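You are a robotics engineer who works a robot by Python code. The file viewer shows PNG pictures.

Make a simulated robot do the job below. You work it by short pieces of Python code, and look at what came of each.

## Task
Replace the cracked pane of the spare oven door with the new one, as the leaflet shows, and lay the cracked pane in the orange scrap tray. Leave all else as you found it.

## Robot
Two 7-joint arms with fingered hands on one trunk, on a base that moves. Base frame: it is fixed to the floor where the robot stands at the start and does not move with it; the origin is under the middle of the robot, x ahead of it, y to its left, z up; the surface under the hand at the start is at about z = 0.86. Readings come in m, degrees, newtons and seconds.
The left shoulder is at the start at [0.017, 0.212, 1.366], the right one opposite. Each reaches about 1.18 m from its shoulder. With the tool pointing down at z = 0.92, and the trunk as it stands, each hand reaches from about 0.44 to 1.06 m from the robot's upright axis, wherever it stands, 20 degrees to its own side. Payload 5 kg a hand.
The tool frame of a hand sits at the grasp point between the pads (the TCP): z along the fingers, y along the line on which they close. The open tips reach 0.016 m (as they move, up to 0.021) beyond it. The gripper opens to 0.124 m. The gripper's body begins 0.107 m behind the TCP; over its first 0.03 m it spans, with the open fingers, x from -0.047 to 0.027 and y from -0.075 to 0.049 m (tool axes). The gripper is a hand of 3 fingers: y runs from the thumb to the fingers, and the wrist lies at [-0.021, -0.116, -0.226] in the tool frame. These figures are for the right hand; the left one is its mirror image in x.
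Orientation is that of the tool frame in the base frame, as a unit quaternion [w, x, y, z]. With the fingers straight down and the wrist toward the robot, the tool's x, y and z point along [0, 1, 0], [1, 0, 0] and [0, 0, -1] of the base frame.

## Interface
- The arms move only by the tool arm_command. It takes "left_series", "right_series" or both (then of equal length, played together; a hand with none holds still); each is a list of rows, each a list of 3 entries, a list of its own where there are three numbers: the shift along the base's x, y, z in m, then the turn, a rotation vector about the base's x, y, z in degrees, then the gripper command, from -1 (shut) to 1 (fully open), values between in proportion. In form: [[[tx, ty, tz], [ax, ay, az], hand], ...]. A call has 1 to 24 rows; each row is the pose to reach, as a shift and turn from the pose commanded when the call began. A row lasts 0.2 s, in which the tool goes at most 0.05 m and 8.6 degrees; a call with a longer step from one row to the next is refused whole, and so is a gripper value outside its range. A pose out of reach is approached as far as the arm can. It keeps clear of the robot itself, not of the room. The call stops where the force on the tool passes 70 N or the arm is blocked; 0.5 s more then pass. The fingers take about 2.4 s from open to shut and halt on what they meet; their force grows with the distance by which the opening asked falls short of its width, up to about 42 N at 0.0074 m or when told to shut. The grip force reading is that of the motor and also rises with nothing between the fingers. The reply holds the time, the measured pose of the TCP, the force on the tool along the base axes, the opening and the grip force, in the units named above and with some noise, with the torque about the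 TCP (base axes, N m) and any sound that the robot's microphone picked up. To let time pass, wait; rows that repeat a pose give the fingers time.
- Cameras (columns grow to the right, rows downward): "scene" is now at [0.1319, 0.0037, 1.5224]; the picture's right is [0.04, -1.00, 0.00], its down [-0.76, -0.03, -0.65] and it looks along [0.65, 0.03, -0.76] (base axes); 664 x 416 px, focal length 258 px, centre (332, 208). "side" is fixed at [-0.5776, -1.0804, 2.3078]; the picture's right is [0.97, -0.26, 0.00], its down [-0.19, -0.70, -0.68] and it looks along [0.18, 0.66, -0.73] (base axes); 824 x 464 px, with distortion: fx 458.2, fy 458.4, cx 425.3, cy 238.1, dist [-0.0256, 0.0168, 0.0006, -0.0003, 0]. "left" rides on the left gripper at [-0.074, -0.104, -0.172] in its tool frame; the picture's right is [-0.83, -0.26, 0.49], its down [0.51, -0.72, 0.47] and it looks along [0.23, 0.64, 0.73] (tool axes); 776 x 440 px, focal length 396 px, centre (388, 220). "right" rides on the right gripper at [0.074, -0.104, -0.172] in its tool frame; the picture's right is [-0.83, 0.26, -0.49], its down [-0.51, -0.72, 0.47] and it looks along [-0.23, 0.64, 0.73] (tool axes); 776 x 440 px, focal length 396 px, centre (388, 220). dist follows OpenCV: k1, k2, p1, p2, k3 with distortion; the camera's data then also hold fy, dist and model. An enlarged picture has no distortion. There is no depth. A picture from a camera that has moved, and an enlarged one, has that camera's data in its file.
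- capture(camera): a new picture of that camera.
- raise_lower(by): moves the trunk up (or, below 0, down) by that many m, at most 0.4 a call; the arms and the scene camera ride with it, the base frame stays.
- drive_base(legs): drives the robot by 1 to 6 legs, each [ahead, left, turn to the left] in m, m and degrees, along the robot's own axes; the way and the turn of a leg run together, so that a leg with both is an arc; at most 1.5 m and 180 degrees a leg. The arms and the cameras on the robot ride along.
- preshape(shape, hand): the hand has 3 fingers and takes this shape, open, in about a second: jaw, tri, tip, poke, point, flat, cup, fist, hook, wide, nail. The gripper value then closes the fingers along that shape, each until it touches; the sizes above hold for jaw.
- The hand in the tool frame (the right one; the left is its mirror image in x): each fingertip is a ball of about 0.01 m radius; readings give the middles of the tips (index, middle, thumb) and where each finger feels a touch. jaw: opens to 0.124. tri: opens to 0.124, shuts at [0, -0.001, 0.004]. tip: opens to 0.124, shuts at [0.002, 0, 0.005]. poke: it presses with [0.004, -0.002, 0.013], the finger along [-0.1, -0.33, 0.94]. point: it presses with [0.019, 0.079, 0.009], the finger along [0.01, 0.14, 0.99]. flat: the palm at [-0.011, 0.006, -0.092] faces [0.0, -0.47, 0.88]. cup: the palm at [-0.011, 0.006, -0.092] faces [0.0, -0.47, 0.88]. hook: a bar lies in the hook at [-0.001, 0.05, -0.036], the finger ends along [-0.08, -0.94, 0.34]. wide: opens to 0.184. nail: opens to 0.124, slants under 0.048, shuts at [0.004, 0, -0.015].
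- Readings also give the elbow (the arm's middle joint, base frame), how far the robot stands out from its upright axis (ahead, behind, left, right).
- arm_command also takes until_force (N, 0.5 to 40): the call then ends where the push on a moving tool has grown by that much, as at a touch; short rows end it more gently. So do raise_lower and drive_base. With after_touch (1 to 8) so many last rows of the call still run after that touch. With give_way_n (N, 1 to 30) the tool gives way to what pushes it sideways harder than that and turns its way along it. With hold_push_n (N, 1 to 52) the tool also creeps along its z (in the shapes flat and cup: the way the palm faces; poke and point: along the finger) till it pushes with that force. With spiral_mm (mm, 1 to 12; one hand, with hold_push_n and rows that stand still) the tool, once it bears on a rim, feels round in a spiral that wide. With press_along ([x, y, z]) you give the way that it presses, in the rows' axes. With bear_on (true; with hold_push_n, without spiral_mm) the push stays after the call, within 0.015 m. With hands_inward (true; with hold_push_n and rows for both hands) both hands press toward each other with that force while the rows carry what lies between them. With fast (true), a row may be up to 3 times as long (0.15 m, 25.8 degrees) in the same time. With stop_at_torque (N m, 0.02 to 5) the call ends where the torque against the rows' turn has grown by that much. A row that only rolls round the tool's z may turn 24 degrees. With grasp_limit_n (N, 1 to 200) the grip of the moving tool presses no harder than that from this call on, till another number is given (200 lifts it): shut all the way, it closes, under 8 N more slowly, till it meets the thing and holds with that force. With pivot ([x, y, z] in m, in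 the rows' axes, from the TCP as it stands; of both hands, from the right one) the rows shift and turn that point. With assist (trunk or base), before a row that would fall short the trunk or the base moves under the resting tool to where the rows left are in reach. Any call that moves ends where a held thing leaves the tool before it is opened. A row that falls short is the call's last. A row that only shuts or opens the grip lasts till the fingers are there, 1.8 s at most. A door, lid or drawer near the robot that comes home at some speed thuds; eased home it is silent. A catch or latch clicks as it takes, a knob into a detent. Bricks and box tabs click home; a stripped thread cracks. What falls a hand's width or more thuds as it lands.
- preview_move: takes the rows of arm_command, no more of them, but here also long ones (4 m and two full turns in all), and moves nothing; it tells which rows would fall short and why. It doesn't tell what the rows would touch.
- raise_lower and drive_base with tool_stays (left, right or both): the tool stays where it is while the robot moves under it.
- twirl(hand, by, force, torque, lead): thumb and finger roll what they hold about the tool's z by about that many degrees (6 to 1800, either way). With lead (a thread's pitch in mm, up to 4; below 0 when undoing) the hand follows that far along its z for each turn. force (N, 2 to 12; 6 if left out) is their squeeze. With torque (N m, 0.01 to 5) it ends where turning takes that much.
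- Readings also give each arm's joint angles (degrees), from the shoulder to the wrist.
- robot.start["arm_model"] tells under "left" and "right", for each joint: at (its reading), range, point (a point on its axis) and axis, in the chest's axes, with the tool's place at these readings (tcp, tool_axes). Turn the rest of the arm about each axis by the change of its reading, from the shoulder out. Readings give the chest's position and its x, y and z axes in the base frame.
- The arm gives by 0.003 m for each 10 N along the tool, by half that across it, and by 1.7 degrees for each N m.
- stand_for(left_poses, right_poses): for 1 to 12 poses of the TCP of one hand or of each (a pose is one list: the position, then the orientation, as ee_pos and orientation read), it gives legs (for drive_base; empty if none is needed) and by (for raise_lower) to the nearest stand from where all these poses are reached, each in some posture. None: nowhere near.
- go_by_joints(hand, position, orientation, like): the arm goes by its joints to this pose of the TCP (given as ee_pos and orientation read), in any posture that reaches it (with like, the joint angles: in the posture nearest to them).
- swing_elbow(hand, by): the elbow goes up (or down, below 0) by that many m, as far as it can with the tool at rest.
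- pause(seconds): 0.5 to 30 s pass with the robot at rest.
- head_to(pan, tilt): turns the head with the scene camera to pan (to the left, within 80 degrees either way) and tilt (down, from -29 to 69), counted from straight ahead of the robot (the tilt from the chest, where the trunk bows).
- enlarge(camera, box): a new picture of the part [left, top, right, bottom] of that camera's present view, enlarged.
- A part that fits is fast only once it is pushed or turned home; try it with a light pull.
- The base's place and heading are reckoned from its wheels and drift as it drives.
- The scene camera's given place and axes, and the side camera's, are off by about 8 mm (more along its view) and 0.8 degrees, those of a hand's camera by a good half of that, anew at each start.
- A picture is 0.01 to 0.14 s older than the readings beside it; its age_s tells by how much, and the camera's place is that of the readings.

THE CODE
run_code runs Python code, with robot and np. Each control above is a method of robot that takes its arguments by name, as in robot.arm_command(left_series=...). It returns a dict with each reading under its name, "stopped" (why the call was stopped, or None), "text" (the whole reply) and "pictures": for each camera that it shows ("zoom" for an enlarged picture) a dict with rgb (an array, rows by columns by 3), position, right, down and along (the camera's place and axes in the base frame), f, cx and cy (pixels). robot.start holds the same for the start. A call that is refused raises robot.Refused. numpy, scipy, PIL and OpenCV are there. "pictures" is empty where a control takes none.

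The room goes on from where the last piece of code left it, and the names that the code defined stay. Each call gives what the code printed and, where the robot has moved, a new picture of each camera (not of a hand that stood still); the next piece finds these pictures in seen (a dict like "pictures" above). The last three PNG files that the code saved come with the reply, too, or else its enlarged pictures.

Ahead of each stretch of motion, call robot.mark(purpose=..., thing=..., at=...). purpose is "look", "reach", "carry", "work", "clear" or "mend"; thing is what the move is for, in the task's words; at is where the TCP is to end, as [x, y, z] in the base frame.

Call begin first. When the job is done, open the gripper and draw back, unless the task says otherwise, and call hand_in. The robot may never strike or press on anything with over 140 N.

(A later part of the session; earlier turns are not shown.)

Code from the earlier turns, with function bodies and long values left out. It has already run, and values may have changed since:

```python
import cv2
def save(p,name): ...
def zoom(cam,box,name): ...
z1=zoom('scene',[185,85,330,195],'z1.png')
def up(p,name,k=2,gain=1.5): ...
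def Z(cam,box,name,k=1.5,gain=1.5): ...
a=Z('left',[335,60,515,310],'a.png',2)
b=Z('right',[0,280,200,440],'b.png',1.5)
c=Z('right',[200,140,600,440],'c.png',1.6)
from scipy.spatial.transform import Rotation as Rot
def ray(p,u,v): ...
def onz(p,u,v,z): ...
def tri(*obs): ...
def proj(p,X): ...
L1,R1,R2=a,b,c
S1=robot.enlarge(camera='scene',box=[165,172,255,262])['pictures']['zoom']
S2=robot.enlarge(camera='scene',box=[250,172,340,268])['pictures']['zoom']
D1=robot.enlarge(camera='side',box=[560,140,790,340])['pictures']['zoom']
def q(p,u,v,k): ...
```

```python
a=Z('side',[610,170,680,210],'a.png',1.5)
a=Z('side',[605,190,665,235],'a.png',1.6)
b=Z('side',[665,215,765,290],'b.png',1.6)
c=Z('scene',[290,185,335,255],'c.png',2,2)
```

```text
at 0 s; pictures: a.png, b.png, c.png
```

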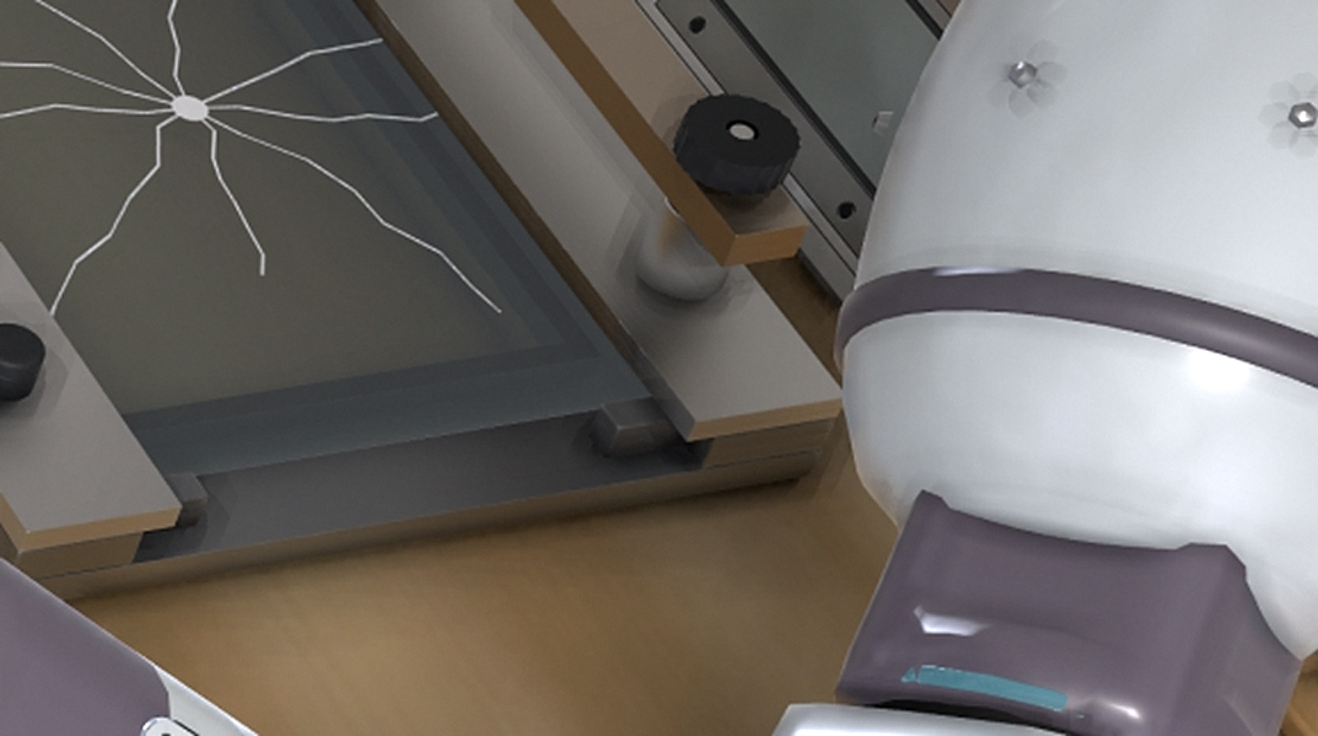

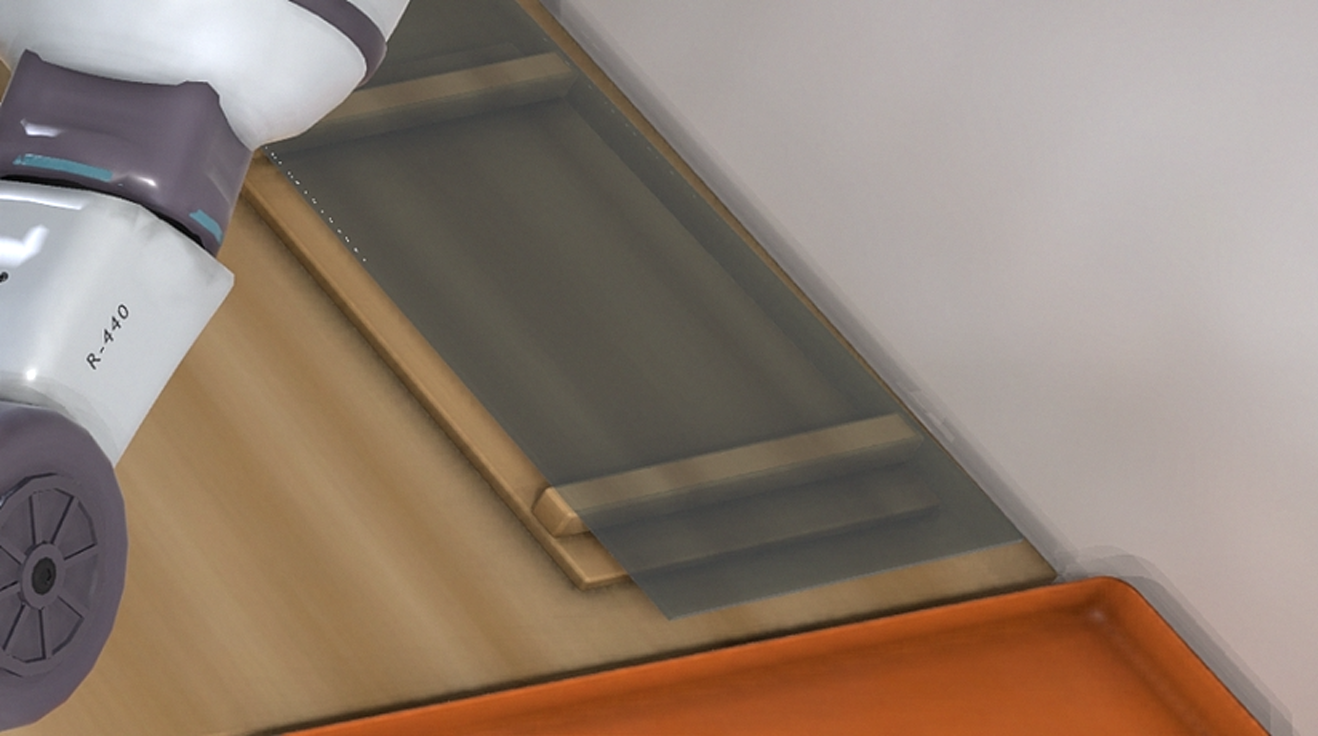

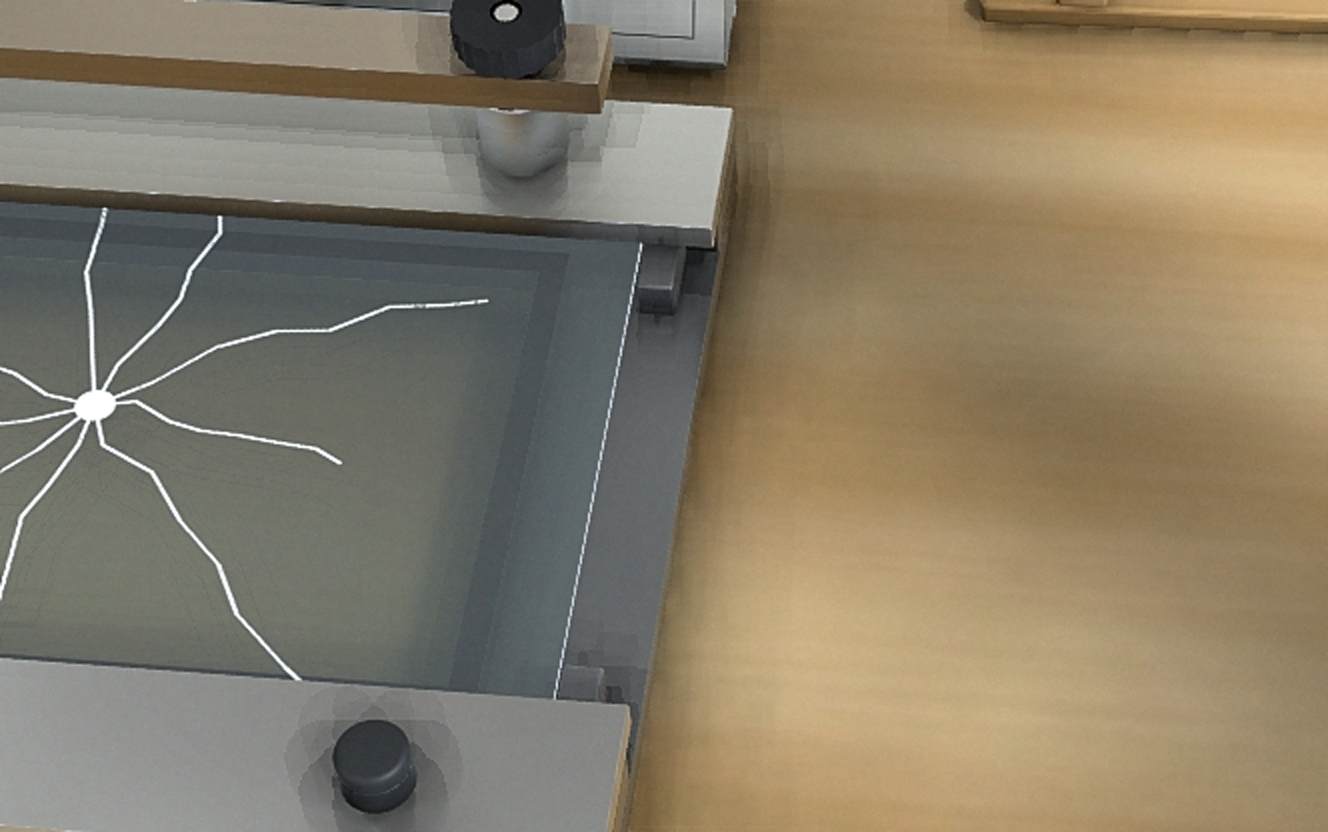

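```python
D2,D3,S3=a,b,c
from scipy.optimize import least_squares
def camR(p):
    M=np.array([p['right'],p['down'],p['along']],float).T
    U,_,Vt=np.linalg.svd(M); return U@Vt
def corr(p,e):
    R=camR(p); q=dict(p); q['position']=np.array(p['position'])+R@e[:3]
    R2=R@Rot.from_rotvec(e[3:]).as_matrix(); q['right'],q['down'],q['along']=R2.T; return q
P0=dict(cx=0.62,cy=0.28,yaw=0,a=0.195,b=0.125,w=0.048,zs=0.886,sy=0.145,sx=0.105,zn=0.945,zc=0.90,px=0.105,py=0.145,zt=0.86,hl=0.165,hw=0.011,zh=0.927,th=0.01,ts=0.005,zb=0.87,pa=0.175,zp=0.88,crx=0,cry=-0.04,rw=0.04)
def dp(P,x,y,z):
    c,s=np.cos(P['yaw']),np.sin(P['yaw']); return np.array([P['cx']+c*x-s*y,P['cy']+s*x+c*y,z])
PT=dict(
 nutL=lambda P:dp(P,P['sx'],P['sy'],P['zn']), nutR=lambda P:dp(P,P['sx'],-P['sy'],P['zn']),
 capL=lambda P:dp(P,-P['px'],P['py'],P['zc']), capR=lambda P:dp(P,-P['px'],-P['py'],P['zc']),
 fNL=lambda P:dp(P,-P['b'],P['a'],P['zs']), fFL=lambda P:dp(P,-P['b']+P['w'],P['a'],P['zs']),
 fNR=lambda P:dp(P,-P['b'],-P['a'],P['zs']), fFR=lambda P:dp(P,-P['b']+P['w'],-P['a'],P['zs']),
 bFL=lambda P:dp(P,P['b'],P['a'],P['zs']), bNL=lambda P:dp(P,P['b']-P['w'],P['a'],P['zs']),
 bFR=lambda P:dp(P,P['b'],-P['a'],P['zs']), bNR=lambda P:dp(P,P['b']-P['w'],-P['a'],P['zs']),
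 bNRlow=lambda P:dp(P,P['b']-P['w'],-P['a'],P['zs']-P['ts']), fFRlow=lambda P:dp(P,-P['b']+P['w'],-P['a'],P['zs']-P['ts']),
 tNL=lambda P:dp(P,-P['b'],P['a'],P['zt']), tNR=lambda P:dp(P,-P['b'],-P['a'],P['zt']), tFR=lambda P:dp(P,P['b'],-P['a'],P['zt']),
 hNR=lambda P:dp(P,P['sx']-P['hw'],-P['hl'],P['zh']), hFR=lambda P:dp(P,P['sx']+P['hw'],-P['hl'],P['zh']),
 hNRlow=lambda P:dp(P,P['sx']-P['hw'],-P['hl'],P['zh']-P['th']),
 hNL=lambda P:dp(P,P['sx']-P['hw'],P['hl'],P['zh']),hNLlow=lambda P:dp(P,P['sx']-P['hw'],P['hl'],P['zh']-P['th']),
 crack=lambda P:dp(P,P['crx'],P['cry'],P['zp']),
 rbN=lambda P:dp(P,-P['b']+P['rw'],-P['a'],P['zb']), rbF=lambda P:dp(P,P['b']-P['rw'],-P['a'],P['zb']),
)
OBS=[]
def ob(cam,p,k,**kw):
    for n,(u,v) in kw.items(): OBS.append((cam,p,u/k,v/k,n))
ob('scene',S1,2,nutL=(687,81),capL=(477,638),fNL=(293,699),fFL=(360,578),bNL=(565,229),bFL=(615,141),tNL=(336,748),crack=(1168,435),hNL=(622,128),hNLlow=(632,151))
ob('scene',S2,2,nutR=(700,121),capR=(603,662),fNR=(771,749),fFR=(790,627),bFR=(865,191),bNR=(851,280),tNR=(776,793),crack=(400,408))
ob('scene',S3,2,nutR=(506,12),capR=(372,753),fFR=(629,706),bFR=(732,108),bNR=(714,230),bNRlow=(712,246),hNR=(602,85),hNRlow=(600,113),hFR=(611,30),crack=(95,405))
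ob('left',L1,2,nutL=(564,116),capL=(797,647),fNL=(659,817),fFL=(623,685),bNL=(530,345),bFL=(507,266),tNL=(708,848),crack=(1268,78),hNL=(533,201),hNLlow=(549,224))
ob('right',R1,1.5,nutR=(107,265),bFR=(590,390),hNR=(237,447),hFR=(366,300))
ob('side',D2,1.6,nutR=(742,131),crack=(189,108),bNR=(694,423),bFR=(842,399),bNRlow=(689,440),fFR=(182,510),fFRlow=(176,526),fNR=(28,533),hNR=(735,236),hFR=(808,225),hNRlow=(725,266),tFR=(812,477),rbN=(132,561),rbF=(703,469))
ob('side',D1,1.6,nutL=(416,74),capR=(363,263))
CAMS=['scene','left','right','side']
SIG=dict(scene=(0.005,0.009),side=(0.006,0.009),left=(0.003,0.005),right=(0.003,0.005))
PRI={'zt':(0.86,0.004)}
def fit(verbose=True):
    global P,E
    keys=list(P0)
    def unpack(x):
        return dict(zip(keys,x[:len(keys)])),{c:x[len(keys)+6*i:len(keys)+6*i+6] for i,c in enumerate(CAMS)}
    def res(x):
        P,E=unpack(x); r=[]
        for cam,p,u,v,n in OBS:
            pc=corr(p,E[cam]); X=PT[n](P); d=np.linalg.norm(X-pc['position'])
            s=0.0005 if cam!='side' else 0.001
            r+=list((proj(pc,X)-[u,v])/p['f']*d/s)
        for c in CAMS: r+=list(E[c][:3]/SIG[c][0])+list(E[c][3:]/SIG[c][1])
        for k in keys:
            m,s=PRI.get(k,(P0[k],0.1)); r.append((P[k]-m)/s)
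        return np.array(r)
    x0=np.r_[[P0[k] for k in keys],np.zeros(6*len(CAMS))]
    s=least_squares(res,x0,loss='soft_l1',f_scale=2,x_scale=0.01); P,E=unpack(s.x)
    sd=np.sqrt(np.diag(np.linalg.inv(s.jac.T@s.jac)))
    if verbose:
        print(' '.join(f'{k}={P[k]:.4f}({sd[i]*1000:.1f})' for i,k in enumerate(keys)))
        for c in CAMS: print(c,E[c][:3]*1000,np.degrees(E[c][3:]))
        r=res(s.x)[:2*len(OBS)].reshape(-1,2)
        print('rms',r.std(),[(o[0],o[4],rr.round(1).tolist()) for o,rr in zip(OBS,r) if abs(rr).max()>2])
fit()
for n in ['nutL','nutR','capL','capR']: print(n,PT[n](P))
```

```text
cx=0.6094(2.4) cy=0.2861(2.4) yaw=-0.0381(3.4) a=0.1962(0.8) b=0.1208(0.5) w=0.0449(0.3) zs=0.8900(2.4) sy=0.1411(0.6) sx=0.1016(0.5) zn=0.9427(2.4) zc=0.9027(2.5) px=0.1019(0.6) py=0.1407(0.6) zt=0.8613(2.5) hl=0.1659(0.7) hw=0.0108(0.2) zh=0.9283(2.4) th=0.0107(0.5) ts=0.0065(0.6) zb=0.8715(2.6) pa=0.1750(100.0) zp=0.8837(2.6) crx=0.0073(0.9) cry=-0.0423(0.5) rw=0.0364(0.8)
scene [-0.7567  3.0688  6.5798] [-0.1065 -0.5982 -0.1163]
left [-2.247  -2.2721  1.4766] [-0.1967 -0.0809  0.0507]
right [ 0.6737  1.6778 -1.8581] [-0.0516  0.0225 -0.1251]
side [-5.2468  3.1272 -0.7003] [-0.2732 -0.5397 -0.1174]
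rms 0.6046711014659883 [('scene', 'hNR', [-2.0, 0.0])]
nutL [0.7163 0.4232 0.9427]
nutR [0.7055 0.1413 0.9427]
capL [0.5129 0.4306 0.9027]
capR [0.5022 0.1494 0.9027]
at 0 s; pictures: none, as the robot has not moved
```

```python
def C(cam,p): return corr(p,E[cam])
def oz(cam,p,u,v,k,z): return onz(C(cam,p),u/k,v/k,z).round(4)
def T(*obs): return tri(*[(C(c,p),u/k,v/k) for c,p,u,v,k in obs])
def todoor(X):
    c,s=np.cos(P['yaw']),np.sin(P['yaw']); dx,dy=X[0]-P['cx'],X[1]-P['cy']; return np.array([c*dx+s*dy,-s*dx+c*dy,X[2]]).round(4)
print('pane right edge',todoor(oz('scene',S3,641,245,2,.883)),todoor(oz('scene',S3,555,696,2,.883)))
print('pane right edge side',todoor(oz('side',D2,600,405,1.6,.883)),todoor(oz('side',D2,200,473,1.6,.883)))
print('pane left edge',todoor(oz('scene',S1,627,247,2,.883)),todoor(oz('scene',S1,444,582,2,.883)),todoor(oz('left',L1,586,328,2,.883)),todoor(oz('left',L1,689,645,2,.883)))
print('stop far R',[todoor(oz('scene',S3,u,v,2,.882)) for u,v in [(637,288),(677,291)]],'near',[todoor(oz('scene',S3,u,v,2,.882)) for u,v in [(565,666),(604,669)]])
print('new NL',T(('scene',S2,961,78,2),('right',R2,238,398,1.6)))
for z in (.885,.89,.895):
    print(z,'NL',oz('right',R2,238,398,1.6,z),'FL',oz('right',R2,416,97,1.6,z),'NR',oz('side',D3,669,619,1.6,z),'FR',oz('side',D3,1022,541,1.6,z))
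print('rack board NR',oz('side',D3,586,588,1.6,.861),'NL',oz('scene',S2,1046,128,2,.861))
print('table FR',oz('side',D3,1057,579,1.6,.861),'table NR',oz('side',D1,487,583,1.6,.861))
for z in (.86,.88,.9):
  print('tray',z,[oz('side',D1,u,v,1.6,z) for u,v in [(655,552),(980,489),(1130,655),(785,732)]])
S0=robot.start['pictures']['scene']
print('table',[oz('scene',S0,u,v,1,.861) for u,v in [(148,264),(446,287)]])
print('table left edge',oz('scene',S1,100,828,2,.861),oz('scene',S1,577,55,2,.861))
print('leaflet bottom',oz('scene',S1,587,112,2,.861),oz('scene',S2,860,161,2,.861))
print('leaflet top left',T(('scene',z1,75,29,1),('side',robot.start['pictures']['side'],650,111,1)))
a=Z('scene',[420,135,560,260],'a.png',2)
b=Z('side',[655,255,824,365],'b.png',1.6)
c=Z('side',[480,0,760,200],'c.png',1.6,1.2)
```

```text
pane right edge [ 0.0747 -0.1765  0.883 ] [-0.0704 -0.1765  0.883 ]
pane right edge side [ 0.06  -0.178  0.883] [-0.0589 -0.1786  0.883 ]
pane left edge [0.0753 0.1751 0.883 ] [-0.0707  0.1747  0.883 ] [0.0752 0.1764 0.883 ] [-0.0701  0.1756  0.883 ]
stop far R [array([ 0.0602, -0.1774,  0.882 ]), array([ 0.0602, -0.1884,  0.882 ])] near [array([-0.0609, -0.1775,  0.882 ]), array([-0.061 , -0.1871,  0.882 ])]
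new NL (array([0.7942, 0.0528, 0.8837]), [0.0002, 0.0002])
0.885 NL [0.7937 0.0527 0.885 ] FL [0.9576 0.0521 0.885 ] NR [ 0.7894 -0.2976  0.885 ] FR [ 0.9543 -0.2993  0.885 ]
0.89 NL [0.7919 0.0529 0.89  ] FL [0.9534 0.0522 0.89  ] NR [ 0.7845 -0.3003  0.89  ] FR [ 0.9489 -0.3021  0.89  ]
0.895 NL [0.7901 0.053  0.895 ] FL [0.9492 0.0524 0.895 ] NR [ 0.7797 -0.3031  0.895 ] FR [ 0.9435 -0.3048  0.895 ]
rack board NR [ 0.7905 -0.262   0.861 ] NL [0.7898 0.0179 0.861 ]
table FR [ 0.9797 -0.3066  0.861 ] table NR [ 0.4202 -0.2847  0.861 ]
tray 0.86 [array([ 0.6153, -0.2933,  0.86  ]), array([ 1.0113, -0.3084,  0.86  ]), array([ 1.0002, -0.5266,  0.86  ]), array([ 0.6059, -0.515 ,  0.86  ])]
tray 0.88 [array([ 0.5987, -0.3042,  0.88  ]), array([ 0.9893, -0.3191,  0.88  ]), array([ 0.9783, -0.5342,  0.88  ]), array([ 0.5894, -0.5229,  0.88  ])]
tray 0.9 [array([ 0.5822, -0.3151,  0.9   ]), array([ 0.9672, -0.3298,  0.9   ]), array([ 0.9564, -0.5419,  0.9   ]), array([ 0.573 , -0.5307,  0.9   ])]
table [array([0.4576, 0.5461, 0.861 ]), array([ 0.4306, -0.276 ,  0.861 ])]
table left edge [0.4652 0.5472 0.861 ] [0.8124 0.5327 0.861 ]
leaflet bottom [0.7805 0.5163 0.861 ] [0.7674 0.093  0.861 ]
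leaflet top left (array([0.9081, 0.4948, 1.1369]), [0.0007, 0.0007])
at 0 s; pictures: a.png, b.png, c.png
```

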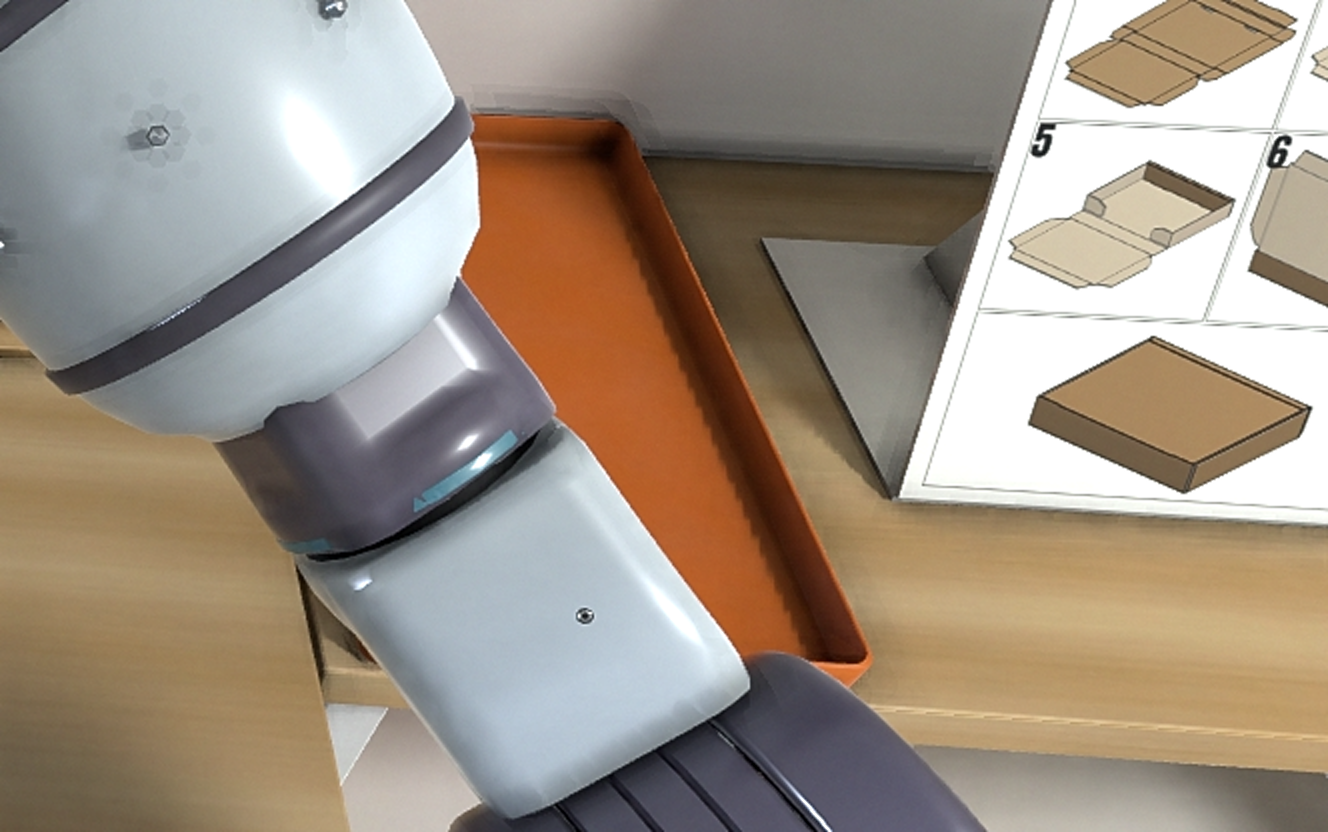

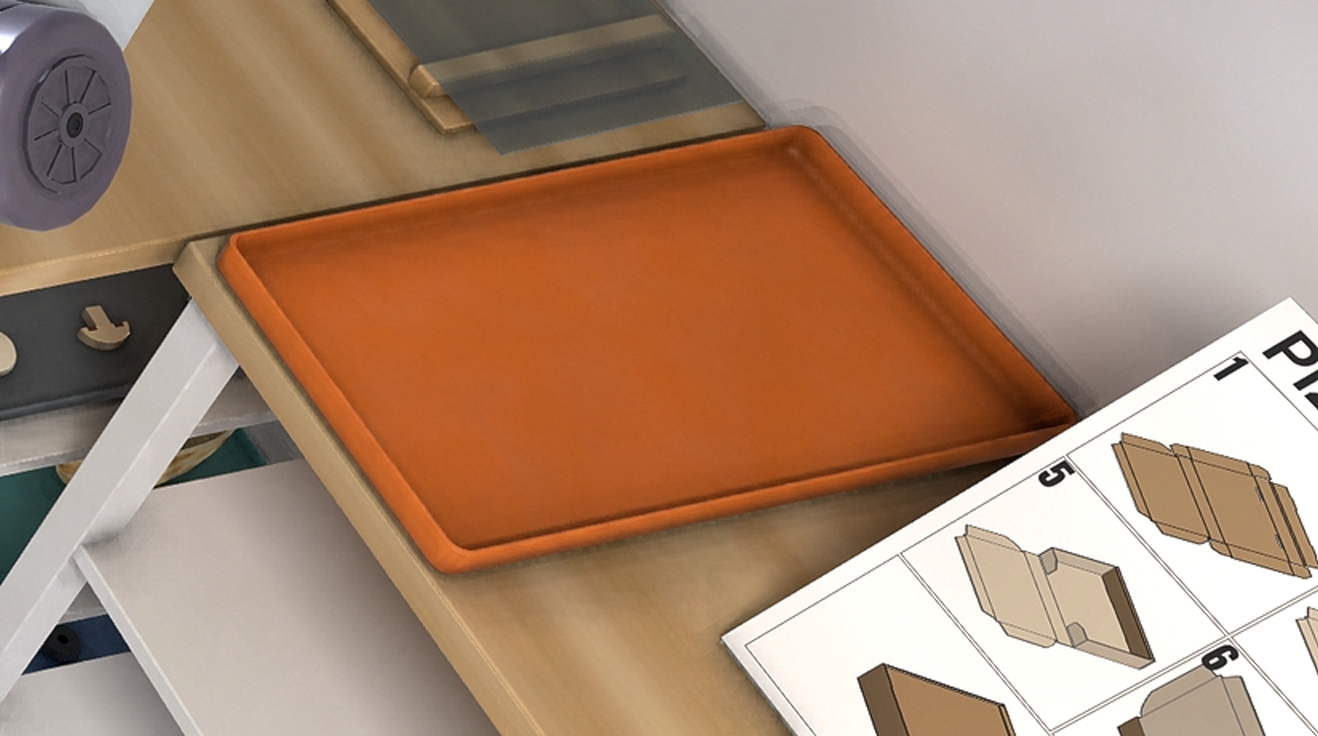

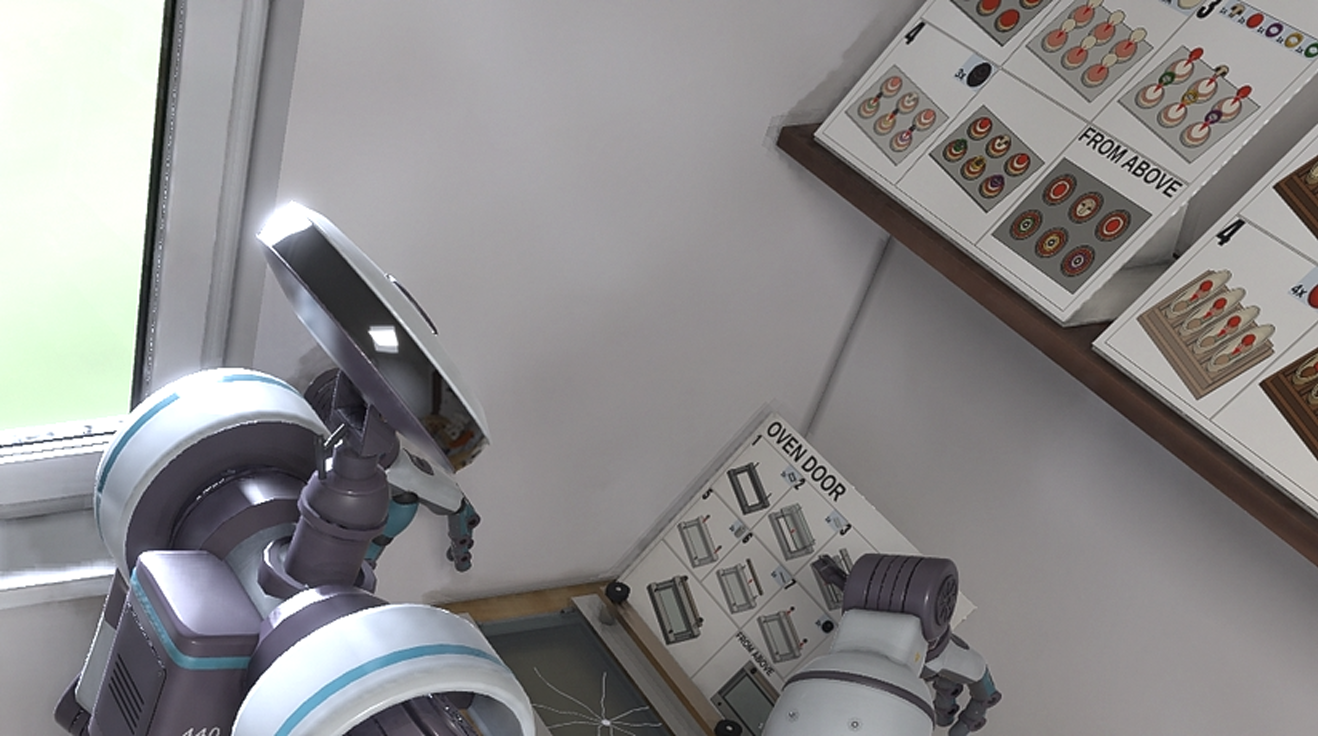

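```python
from scipy.spatial.transform import Slerp
R0=Rot.from_matrix(np.array([[0,1,0],[1,0,0],[0,0,-1.]]).T)
def ori(yaw=0,roll=0,pitch=0): return Rot.from_euler('z',yaw,degrees=True)*Rot.from_euler('x',roll,degrees=True)*Rot.from_euler('y',pitch,degrees=True)*R0
def q2r(q): return Rot.from_quat([q[1],q[2],q[3],q[0]])
def r2q(r):
    x,y,z,w=r.as_quat(); return [w,x,y,z]
def G(w,full=0.124): return float(np.clip(2*w/full-1,-1,1))
last=robot.start
CMD={h:[np.array(last[h+'_ee_pos'],float),q2r(last[h+'_orientation']),1.0] for h in('left','right')}
def meas(h,r=None):
    r=r or last; return np.array(r[h+'_ee_pos'],float),q2r(r[h+'_orientation'])
def eul(R):
    return (R*R0.inv()).as_euler('ZXY',degrees=True).round(2)
def tips(h,r=None):
    r=r or last; p,R=meas(h,r); return p+R.apply(np.array(r[h+'_fingertips']))
def rep(r,hs=('left','right')):
    print('t',r['clock'],'stopped:',r['stopped'],'| out',r.get('stands out'))
    for h in hs:
        p,R=meas(h,r)
        print(' ',h,p,'ypr',eul(R),'F',r[h+'_force'],'T',r[h+'_wrist_torque'],'w',r[h+'_grip_width'],'gf',r[h+'_gripper_force'],'elb',r[h+'_elbow'],'err',((p-CMD[h][0])*1000).round(1))
    known=('clock','left_','right_','trunk travel','robot x','stands out','chest ','head pan')
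    for l in r['text'].split('\n'):
        if not l.startswith(known) or 'touch' in l or 'mean' in l: print('   >',l)
def dense(h,wps,blend):
    p0,r0,g0=CMD[h]; Ps=[p0];Rs=[r0];Gs=[g0]
    for w in wps:
        Ps.append(np.array(w[0],float) if w[0] is not None else Ps[-1]); Rs.append(w[1] if len(w)>1 and w[1] is not None else Rs[-1]); Gs.append(w[2] if len(w)>2 and w[2] is not None else Gs[-1])
    Ps=np.array(Ps); m=len(Ps)-1
    u=np.linspace(0,m,200*m+1)
    X=np.array([np.interp(u,range(m+1),Ps[:,i]) for i in range(3)]).T
    Ls=np.linalg.norm(np.diff(Ps,axis=0),axis=1)
    for i in range(1,m):
        if Ls[i-1]<1e-4 or Ls[i]<1e-4: continue
        bl=blend[i-1] if hasattr(blend,'__len__') else blend
        fa=min(bl/Ls[i-1],.49); fb=min(bl/Ls[i],.49)
        if fa<=0: continue
        A=Ps[i]+(Ps[i-1]-Ps[i])*fa; B=Ps[i]+(Ps[i+1]-Ps[i])*fb
        k=(u>=i-fa)&(u<=i+fb); t=((u[k]-(i-fa))/(fa+fb))[:,None]
        X[k]=(1-t)**2*A+2*t*(1-t)*Ps[i]+t*t*B
    return u,X,Slerp(range(m+1),Rot.concatenate(Rs)),np.interp(u,range(m+1),Gs)
def plan(L=None,R=None,v=0.04,w=7.0,blend=0.03,n=None,ramp=2,hold=0):
    D={h:dense(h,x,blend) for h,x in (('left',L),('right',R)) if x}
    cost={}
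    for h,(u,X,S,Gs) in D.items():
        Rr=S(u); da=np.degrees((Rr[1:]*Rr[:-1].inv()).magnitude()); dx=np.linalg.norm(np.diff(X,axis=0),axis=1)
        vv=np.array(v,float)[np.minimum(u[:-1].astype(int),len(v)-1)] if hasattr(v,'__len__') else v
        cost[h]=np.maximum(np.maximum(dx/vv,da/w),np.maximum(np.abs(np.diff(Gs))/0.3,1e-7))
    if len(D)==2 and len(cost['left'])==len(cost['right']):
        c=np.maximum(cost['left'],cost['right']); cost={h:c for h in D}
    tot=max(c.sum() for c in cost.values())
    N=n or max(1,int(np.ceil(tot+ramp-1e-6)))
    sp=np.array([min(1,(i+1)/(ramp+1),(N-i)/(ramp+1)) for i in range(N)]); s=np.cumsum(sp)/sp.sum()
    out={};ends={}
    for h,(u,X,S,Gs) in D.items():
        cc=np.r_[0,np.cumsum(cost[h])]; uu=np.clip(np.interp(s*cc[-1],cc,u),0,u[-1]); uu[-1]=u[-1]
        p0,r0,g0=CMD[h]; rows=[]
        for x in uu:
            p=np.array([np.interp(x,u,X[:,i]) for i in range(3)]); r=S(x); g=float(np.interp(x,u,Gs))
            rows.append([(p-p0).tolist(),np.degrees((r*r0.inv()).as_rotvec()).tolist(),g])
        rows+= [rows[-1]]*hold
        out[h+'_series']=rows; ends[h]=[p,r,g]
    return out,ends
LOG=[]
def move(L=None,R=None,v=0.04,w=7.0,blend=0.03,n=None,ramp=2,hold=0,quiet=False,**kw):
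    global last
    out,ends=plan(L,R,v,w,blend,n,ramp,hold)
    r=robot.arm_command(**out,**kw); last=r; LOG.append(r)
    for h in ends:
        if r['stopped'] or 'hold_push_n' in kw or 'give_way_n' in kw:
            p,Rr=meas(h); CMD[h]=[p,ends[h][1] if (Rr*ends[h][1].inv()).magnitude()<0.02 else Rr,ends[h][2]]
        else: CMD[h]=ends[h]
    if not quiet: rep(r,list(ends))
    return r
def pv(L=None,R=None):
    out={}
    for h,x in (('left',L),('right',R)):
        if x:
            p0,r0,g0=CMD[h]; out[h+'_series']=[[(np.array(w[0])-p0).tolist(),np.degrees((w[1]*r0.inv()).as_rotvec()).tolist(),g0] for w in x]
    print(robot.preview_move(**out)['text'])
nL,nR=PT['nutL'](P),PT['nutR'](P)
pv(L=[([nL[0],nL[1],0.99],ori(8)),([nL[0],nL[1],0.93],ori(8)),([.735,.02,.97],ori(-15)),([.735,.02,.87],ori(-15))],
   R=[([nR[0],nR[1],0.99],ori(20)),([nR[0],nR[1],0.93],ori(20)),([.73,-.17,.97],ori(15)),([.73,-.17,.87],ori(15))])
pv(R=[([.5,-.125,.88],ori(0,20)),([.5,-.125,.98],ori(0,20)),([.7,-.3,.98],ori(-45,20)),([.79,-.42,.95],ori(-92,20)),([.79,-.42,.86],ori(-92,20))])
pv(R=[([.5,-.125,.88],ori(0,-20)),([.5,-.125,.98],ori(0,-20)),([.7,-.3,.98],ori(45,-20)),([.79,-.42,.95],ori(88,-20)),([.79,-.42,.86],ori(88,-20))])
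pv(L=[([.876,.063,.98],ori(0,17)),([.876,.063,.885],ori(0,17)),([.616,.472,.98],ori(0,17)),([.616,.472,.885],ori(0,17))],
   R=[([.876,-.308,.98],ori(0,10)),([.876,-.308,.885],ori(0,10)),([.603,.10,.98],ori(0,10)),([.603,.10,.885],ori(0,10))])
print(ori(0,17).apply([0,0,-1]))
```

```text
every row is in reach
left fingertips at the last pose, as now bent (base frame): [[0.801, -0.007, 0.866], [0.808, 0.017, 0.865], [0.665, 0.039, 0.868]]
right fingertips at the last pose, as now bent (base frame): [[0.796, -0.142, 0.866], [0.802, -0.166, 0.865], [0.66, -0.188, 0.868]]
every row is in reach
right fingertips at the last pose, as now bent (base frame): [[0.797, -0.49, 0.859], [0.774, -0.489, 0.85], [0.793, -0.347, 0.858]]
every row is in reach
right fingertips at the last pose, as now bent (base frame): [[0.785, -0.348, 0.853], [0.809, -0.349, 0.861], [0.788, -0.491, 0.858]]
every row is in reach
left fingertips at the last pose, as now bent (base frame): [[0.687, 0.465, 0.879], [0.687, 0.489, 0.885], [0.544, 0.473, 0.883]]
right fingertips at the last pose, as now bent (base frame): [[0.674, 0.111, 0.883], [0.674, 0.086, 0.877], [0.531, 0.101, 0.883]]
[ 0.     -0.2924  0.9563]
at 0 s; pictures: scene, side
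```

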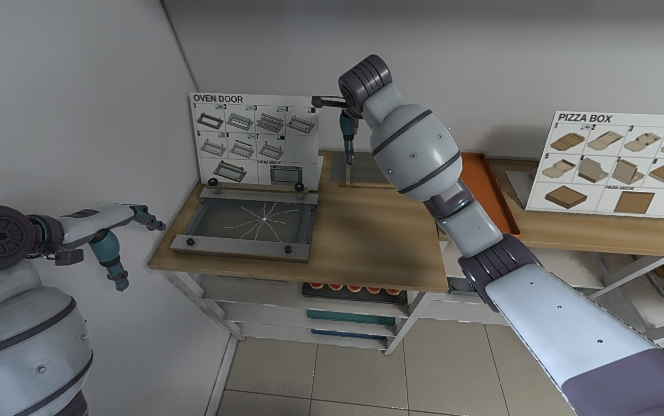

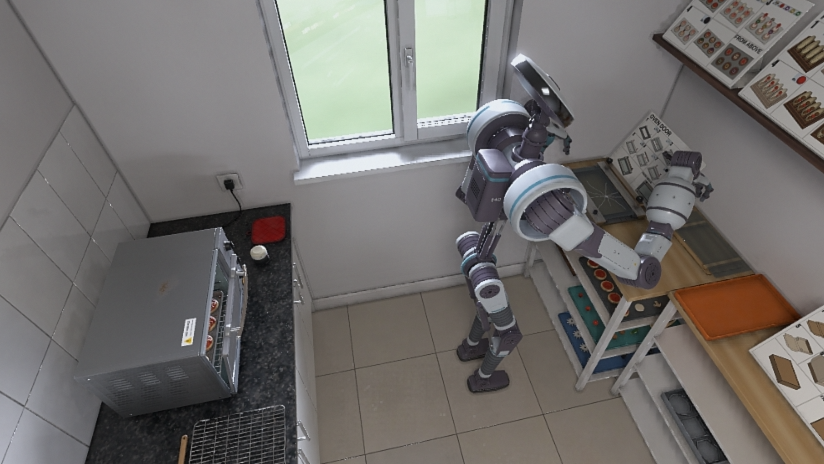

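```python
robot.mark(purpose='reach',thing='the two knurled nuts of the oven door',at=[float(nR[0]),float(nR[1]),0.985])
r=robot.preshape(shape='tip',hand='right'); r=robot.preshape(shape='tip',hand='left'); last=r
print(r['right_fingertips'],r['left_fingertips'],r['right_grip_width'])
g=G(0.056)
r=move(L=[([0.62,0.425,1.02],ori(6),G(0.08)),([nL[0],nL[1],0.985],ori(8),g)],R=[([0.715,0.05,1.025],ori(12),G(0.08)),([nR[0],nR[1],0.985],ori(20),g)],blend=0.06)
print(r['text'])
```

```text
[[-0.0003, 0.0668, 0.0041], [-0.0129, -0.0053, -0.0552], [-0.0001, -0.0723, 0.0027]] [[-0.0002, 0.067, 0.0035], [0.0137, -0.0039, -0.0517], [0.0003, -0.0717, 0.0017]] 0.119
t 3.5 stopped: stopped in row 6 (left hand): the arm was blocked; the commanded pose is now the measured one | out [0.807, 0.26, 0.53, 0.375]
  left [0.5396 0.4304 1.0211] ypr [3.48 0.19 0.81] F [-0.5, -0.4, 0.1] T [-0.01, -0.01, -0.01] w 0.0855 gf 18.2 elb [0.0942, 0.4446, 0.9552] err [0. 0. 0.]
  right [0.738  0.0286 1.0341] ypr [ 7.54 -0.34 -0.3 ] F [-1.3, 0.0, -0.6] T [0.01, 0.02, 0.03] w 0.0808 gf 32.1 elb [0.3625, -0.2917, 1.0403] err [0. 0. 0.]
   > left joints allow a turn about the tool's z of: [210.0, -50.0]
   > right joints allow a turn about the tool's z of: [40.0, -210.0]
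   > the left forearm leant on something, up to 39 N
   > stops so far: 1
   > stopped in row 6 (left hand): the arm was blocked; the commanded pose is now the measured one
clock: 3.5
left_ee_pos: [0.5396, 0.4304, 1.0211]
left_orientation: [-0.006, 0.685, 0.728, -0.004]
left_force: [-0.5, -0.4, 0.1]
left_wrist_torque: [-0.01, -0.01, -0.01]
left_grip_width: 0.0855
left_gripper_force: 18.2
left_shape: tip
left_fingertips: [[0.0002, 0.0499, 0.0051], [0.0135, -0.0043, -0.057], [0.0009, -0.0526, 0.0033]]
left_joint angles: [16.1, 27.7, 18.4, 125.6, 31.0, -99.3, 5.0]
left_elbow: [0.0942, 0.4446, 0.9552]
right_ee_pos: [0.738, 0.0286, 1.0341]
right_orientation: [0.004, 0.659, 0.752, 0.0]
right_force: [-1.3, 0.0, -0.6]
right_wrist_torque: [0.01, 0.02, 0.03]
right_grip_width: 0.0808
right_gripper_force: 32.1
right_shape: tip
right_fingertips: [[0.0008, 0.0479, 0.0052], [-0.0126, -0.0045, -0.057], [0.0, -0.0512, 0.0038]]
right_joint angles: [53.8, 12.2, -39.8, 99.4, 17.0, -93.6, 35.1]
right_elbow: [0.3625, -0.2917, 1.0403]
left joints allow a turn about the tool's z of: [210.0, -50.0]
right joints allow a turn about the tool's z of: [40.0, -210.0]
the left forearm leant on something, up to 39 N
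trunk travel left (down, up): [-0.549, 0.014]
robot x, y, heading: [-0.0011, 0.0033, 0.2]
stands out: [0.807, 0.26, 0.53, 0.375]
chest position: [-0.0037, -0.0023, 1.3696]
chest axes: [[0.9842, 0.0001, -0.1772], [0.0, 1.0, 0.0005], [0.1772, -0.0005, 0.9842]]
head pan, tilt: [2.5, 49.5]
stops so far: 1
stopped in row 6 (left hand): the arm was blocked; the commanded pose is now the measured one
at 3 s; pictures: scene, right, left, side
```

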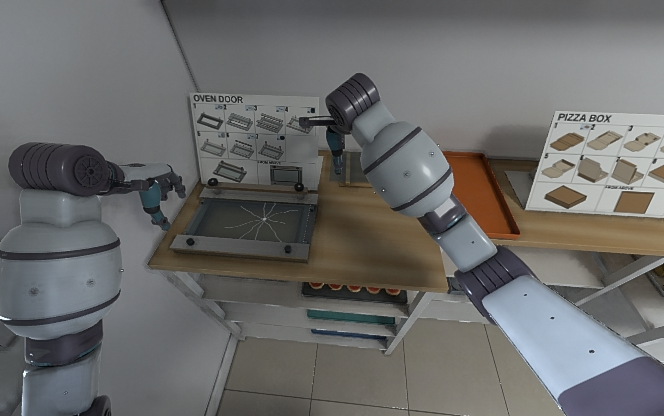

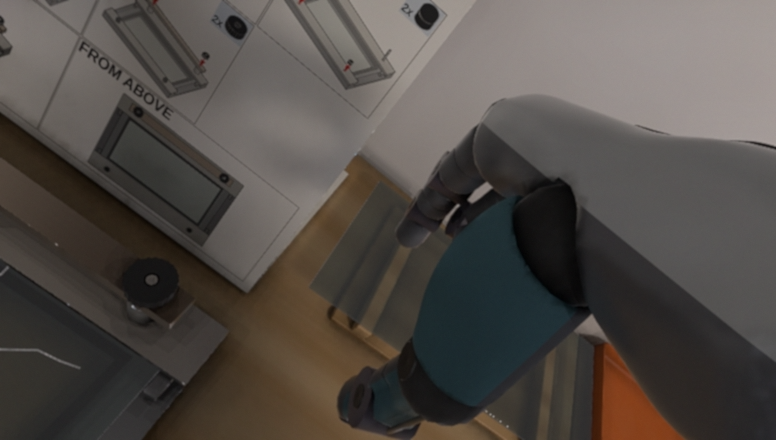

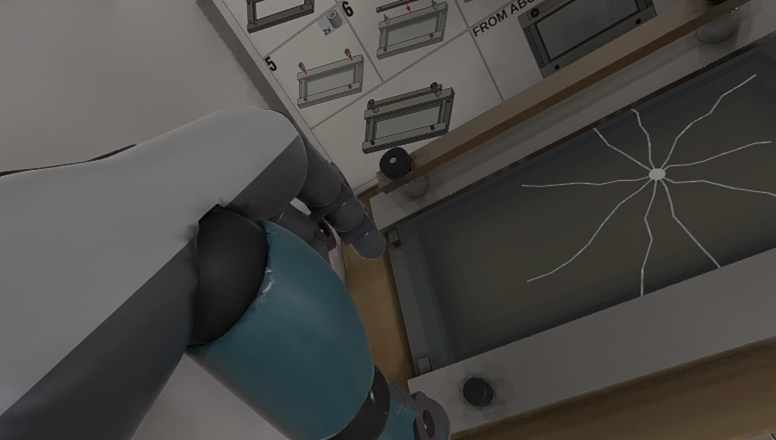

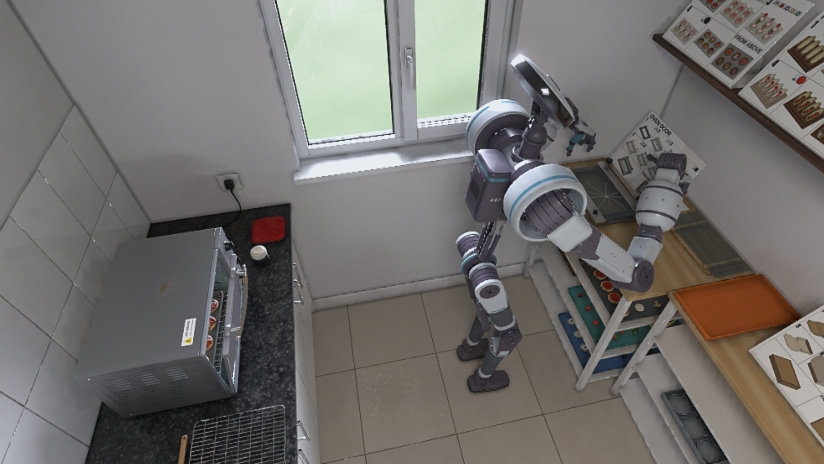

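```python
a=Z('side',[280,90,580,260],'a.png',1.6,1.0)
AM=robot.start['arm_model']
def fk(h,q,r=None):
    r=r or last; m=AM[h]; pts=np.array(m['point'],float); ax=np.array(m['axis'],float); tcp=np.array(m['tcp'],float); ta=np.array(m['tool_axes'],float)
    for i in range(7):
        Rr=Rot.from_rotvec(ax[i]/np.linalg.norm(ax[i])*np.radians(q[i]-m['at'][i])); o=pts[i].copy()
        pts[i+1:]=o+Rr.apply(pts[i+1:]-o) if i<6 else pts[i+1:]
        if i<6: ax[i+1:]=Rr.apply(ax[i+1:])
        tcp=o+Rr.apply(tcp-o); ta=Rr.apply(ta)
    Cc=np.array(r['chest axes']).T; c=np.array(r['chest position'])
    return pts@Cc.T+c, Cc@tcp+c, Rot.from_matrix(Cc@ta.T)
pts,t,Rr=fk('left',last['left_joint angles']); print(pts,t,eul(Rr))
def ik(h,p,R,q3,q0=None,r=None):
    q0=np.array(q0 if q0 is not None else last[h+'_joint angles'],float)
    def f(x):
        q=np.insert(x,2,q3); _,t,Rr=fk(h,q,r); return np.r_[(t-p)*10,(Rr*R.inv()).as_rotvec()]
    s=least_squares(f,np.delete(q0,2)); q=np.insert(s.x,2,q3); return q,fk(h,q,r)[0],s.cost
for nm,p,R in [('now',*meas('left')),('nutL',np.array([nL[0],nL[1],.935]),ori(8)),('capL',np.array([.513,.43,.9]),ori(8)),('paneL',np.array([.616,.472,.885]),ori(0,17))]:
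    print(nm)
    for q3 in (-20,0,18,30,45,60):
        q,pts,c=ik('left',p,R,q3); print('  ',q.round(0),'elbow',pts[3].round(3),'wrist',pts[5].round(3),round(c,5))
```

```text
[[0.016  0.1257 1.3661]
 [0.016  0.2094 1.3662]
 [0.029  0.2762 1.2398]
 [0.0928 0.442  0.9537]
 [0.2141 0.4553 1.0335]
 [0.425  0.4422 1.2469]
 [0.4574 0.4442 1.2024]] [0.5386 0.4282 1.0196] [3.55 0.08 0.83]
now
   [ 18.  84. -20. 125.  50. -58.  51.] elbow [0.058 0.684 1.306] wrist [0.426 0.444 1.248] 0.0
   [  7.  69.   0. 125.  48. -70.  39.] elbow [0.041 0.655 1.19 ] wrist [0.426 0.444 1.248] 0.0
   [ 16.  29.  18. 125.  32. -99.   6.] elbow [0.091 0.451 0.958] wrist [0.426 0.444 1.248] 0.0
   [  26.    6.   30.  125.   14. -109.  -19.] elbow [0.178 0.28  0.92 ] wrist [0.426 0.444 1.248] 0.0
   [  40.  -12.   45.  125.   -6. -111.  -46.] elbow [0.276 0.133 0.97 ] wrist [0.426 0.444 1.248] 0.0
   [  55.  -23.   60.  125.  -21. -106.  -65.] elbow [0.347 0.052 1.057] wrist [0.426 0.444 1.248] 0.0
nutL
   [ 34.  47. -20.  99.  35. -71.  29.] elbow [0.182 0.553 1.075] wrist [0.599 0.428 1.161] 0.0
   [ 30.  29.   0.  99.  23. -81.  11.] elbow [0.192 0.443 0.986] wrist [0.599 0.428 1.161] 0.0
   [ 33.   9.  18.  99.   8. -87. -10.] elbow [0.232 0.298 0.947] wrist [0.599 0.428 1.161] 0.0
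   [ 39.  -3.  30.  99.  -2. -88. -24.] elbow [0.272 0.206 0.96 ] wrist [0.599 0.428 1.161] 0.0
   [ 48. -14.  45.  99. -14. -86. -39.] elbow [0.322 0.118 1.008] wrist [0.599 0.428 1.16 ] 0.0
   [ 58. -22.  60.  99. -23. -81. -52.] elbow [0.366 0.061 1.073] wrist [0.599 0.428 1.16 ] 0.0
capL
   [  5.  76. -20. 123.  32. -54.  60.] elbow [0.038 0.671 1.238] wrist [0.395 0.435 1.126] 0.0
   [ -3.  57.   0. 123.  33. -65.  40.] elbow [-0.01   0.613  1.107] wrist [0.395 0.435 1.126] 0.0
   [  4.  23.  18. 123.  24. -84.   5.] elbow [-0.001  0.406  0.929] wrist [0.395 0.435 1.126] 0.0
   [ 13.   3.  30. 123.  14. -91. -17.] elbow [0.068 0.251 0.891] wrist [0.395 0.435 1.126] 0.0
   [ 26. -14.  45. 123.   2. -95. -40.] elbow [0.166 0.116 0.92 ] wrist [0.395 0.435 1.125] 0.0
   [ 40. -24.  60. 123.  -8. -94. -57.] elbow [0.251 0.041 0.984] wrist [0.395 0.435 1.125] 0.0
paneL
   [ 19.  57. -20. 109.  25. -67.  27.] elbow [0.093 0.602 1.101] wrist [0.5   0.426 1.107] 0.0
   [ 14.  36.   0. 109.  17. -75.   5.] elbow [0.08  0.494 0.985] wrist [0.5   0.427 1.107] 0.0
   [ 19.  12.  18. 109.   6. -81. -21.] elbow [0.117 0.321 0.911] wrist [0.5   0.427 1.107] 0.0
   [ 25.  -2.  30. 109.  -2. -81. -38.] elbow [0.168 0.208 0.911] wrist [0.5   0.427 1.107] 0.0
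   [ 35. -16.  45. 109. -11. -79. -57.] elbow [0.237 0.104 0.954] wrist [0.5   0.427 1.107] 0.0
   [ 47. -24.  60. 109. -17. -76. -71.] elbow [0.3   0.042 1.017] wrist [0.5   0.427 1.107] 0.0
at 3 s; pictures: a.png
```

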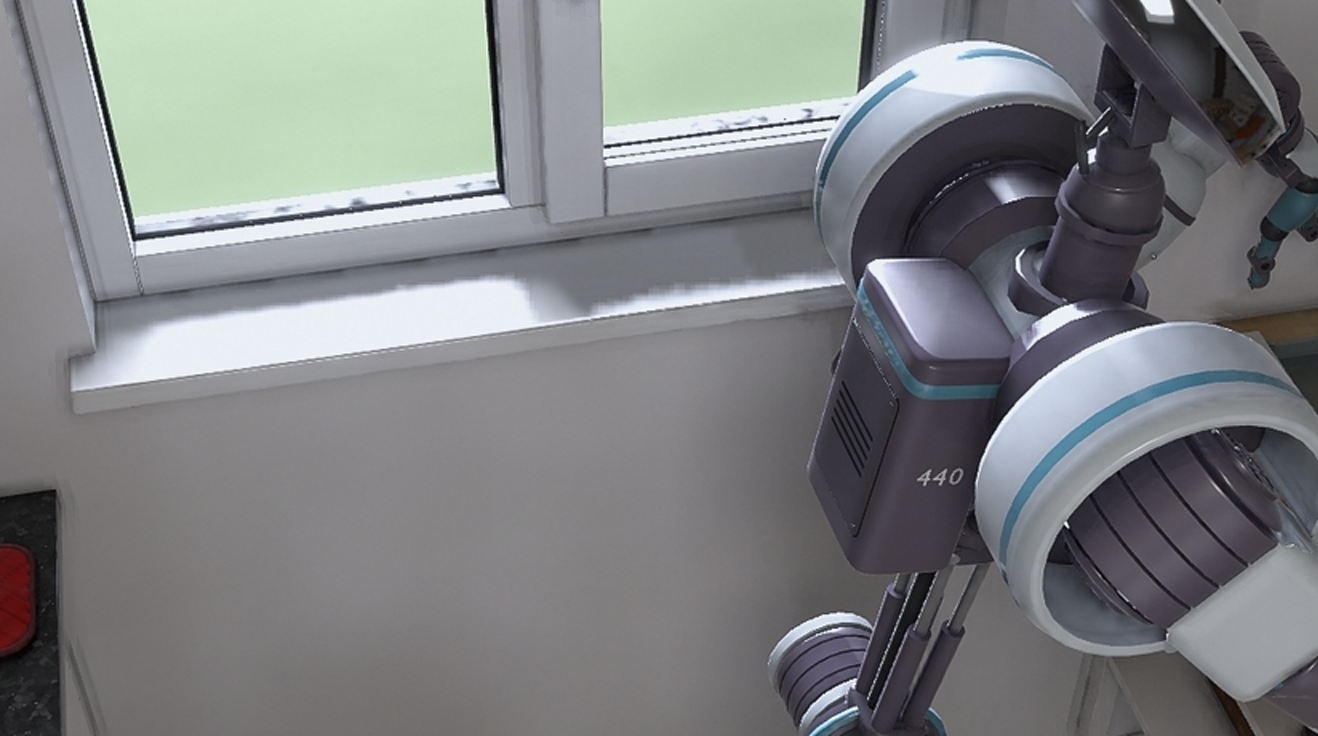

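```python
def jac(h,q,r=None):
    _,t,Rr=fk(h,q,r); J=np.zeros((6,7))
    for i in range(7):
        d=np.array(q,float); d[i]+=0.05; _,t2,R2=fk(h,d,r); J[:,i]=np.r_[t2-t,(R2*Rr.inv()).as_rotvec()]/0.05
    return J,t,Rr
def simpath(h,q0,poses,r=None,W=None):
    q=np.array(q0,float); out=[]
    for p,R in poses:
        for it in range(3):
            J,t,Rr=jac(h,q,r); e=np.r_[p-t,(R*Rr.inv()).as_rotvec()]
            q=q+np.linalg.pinv(J)@e
        out.append((q.copy(),fk(h,q,r)[0]))
    return out
for h in('left','right'):
    p0,r0=meas(h,robot.start); p1,r1=meas(h); S=Slerp([0,1],Rot.concatenate([r0,r1]))
    o=simpath(h,robot.start[h+'_joint angles'],[(p0+(p1-p0)*t,S(t)) for t in np.linspace(0,1,10)])
    print(h,o[-1][0].round(1),o[-1][1][3],last[h+'_joint angles'])
pc=C('side',a)
for uv in [(72,358),(73,392),(75,413),(95,353),(830,285)]:
    print(uv,[onz(pc,uv[0]/1.6,uv[1]/1.6,z).round(3) for z in (.9,.95,1.0)])
```

```text
left [  18.8   21.5   21.5  125.4   26.8 -102.9   -1.6] [0.115  0.3974 0.936 ] [16.1, 27.7, 18.4, 125.6, 31.0, -99.3, 5.0]
right [ 54.1  12.2 -40.2  99.1  17.  -93.4  35.4] [ 0.3632 -0.2925  1.0444] [53.8, 12.2, -39.8, 99.4, 17.0, -93.6, 35.1]
(72, 358) [array([-0.775,  0.769,  0.9  ]), array([-0.768,  0.703,  0.95 ]), array([-0.761,  0.637,  1.   ])]
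(73, 392) [array([-0.777,  0.708,  0.9  ]), array([-0.77 ,  0.644,  0.95 ]), array([-0.763,  0.581,  1.   ])]
(75, 413) [array([-0.777,  0.671,  0.9  ]), array([-0.77 ,  0.609,  0.95 ]), array([-0.763,  0.547,  1.   ])]
(95, 353) [array([-0.749,  0.771,  0.9  ]), array([-0.743,  0.705,  0.95 ]), array([-0.737,  0.639,  1.   ])]
(830, 285) [array([0.091, 0.679, 0.9  ]), array([0.067, 0.616, 0.95 ]), array([0.043, 0.554, 1.   ])]
at 3 s; pictures: none, as the robot has not moved
```

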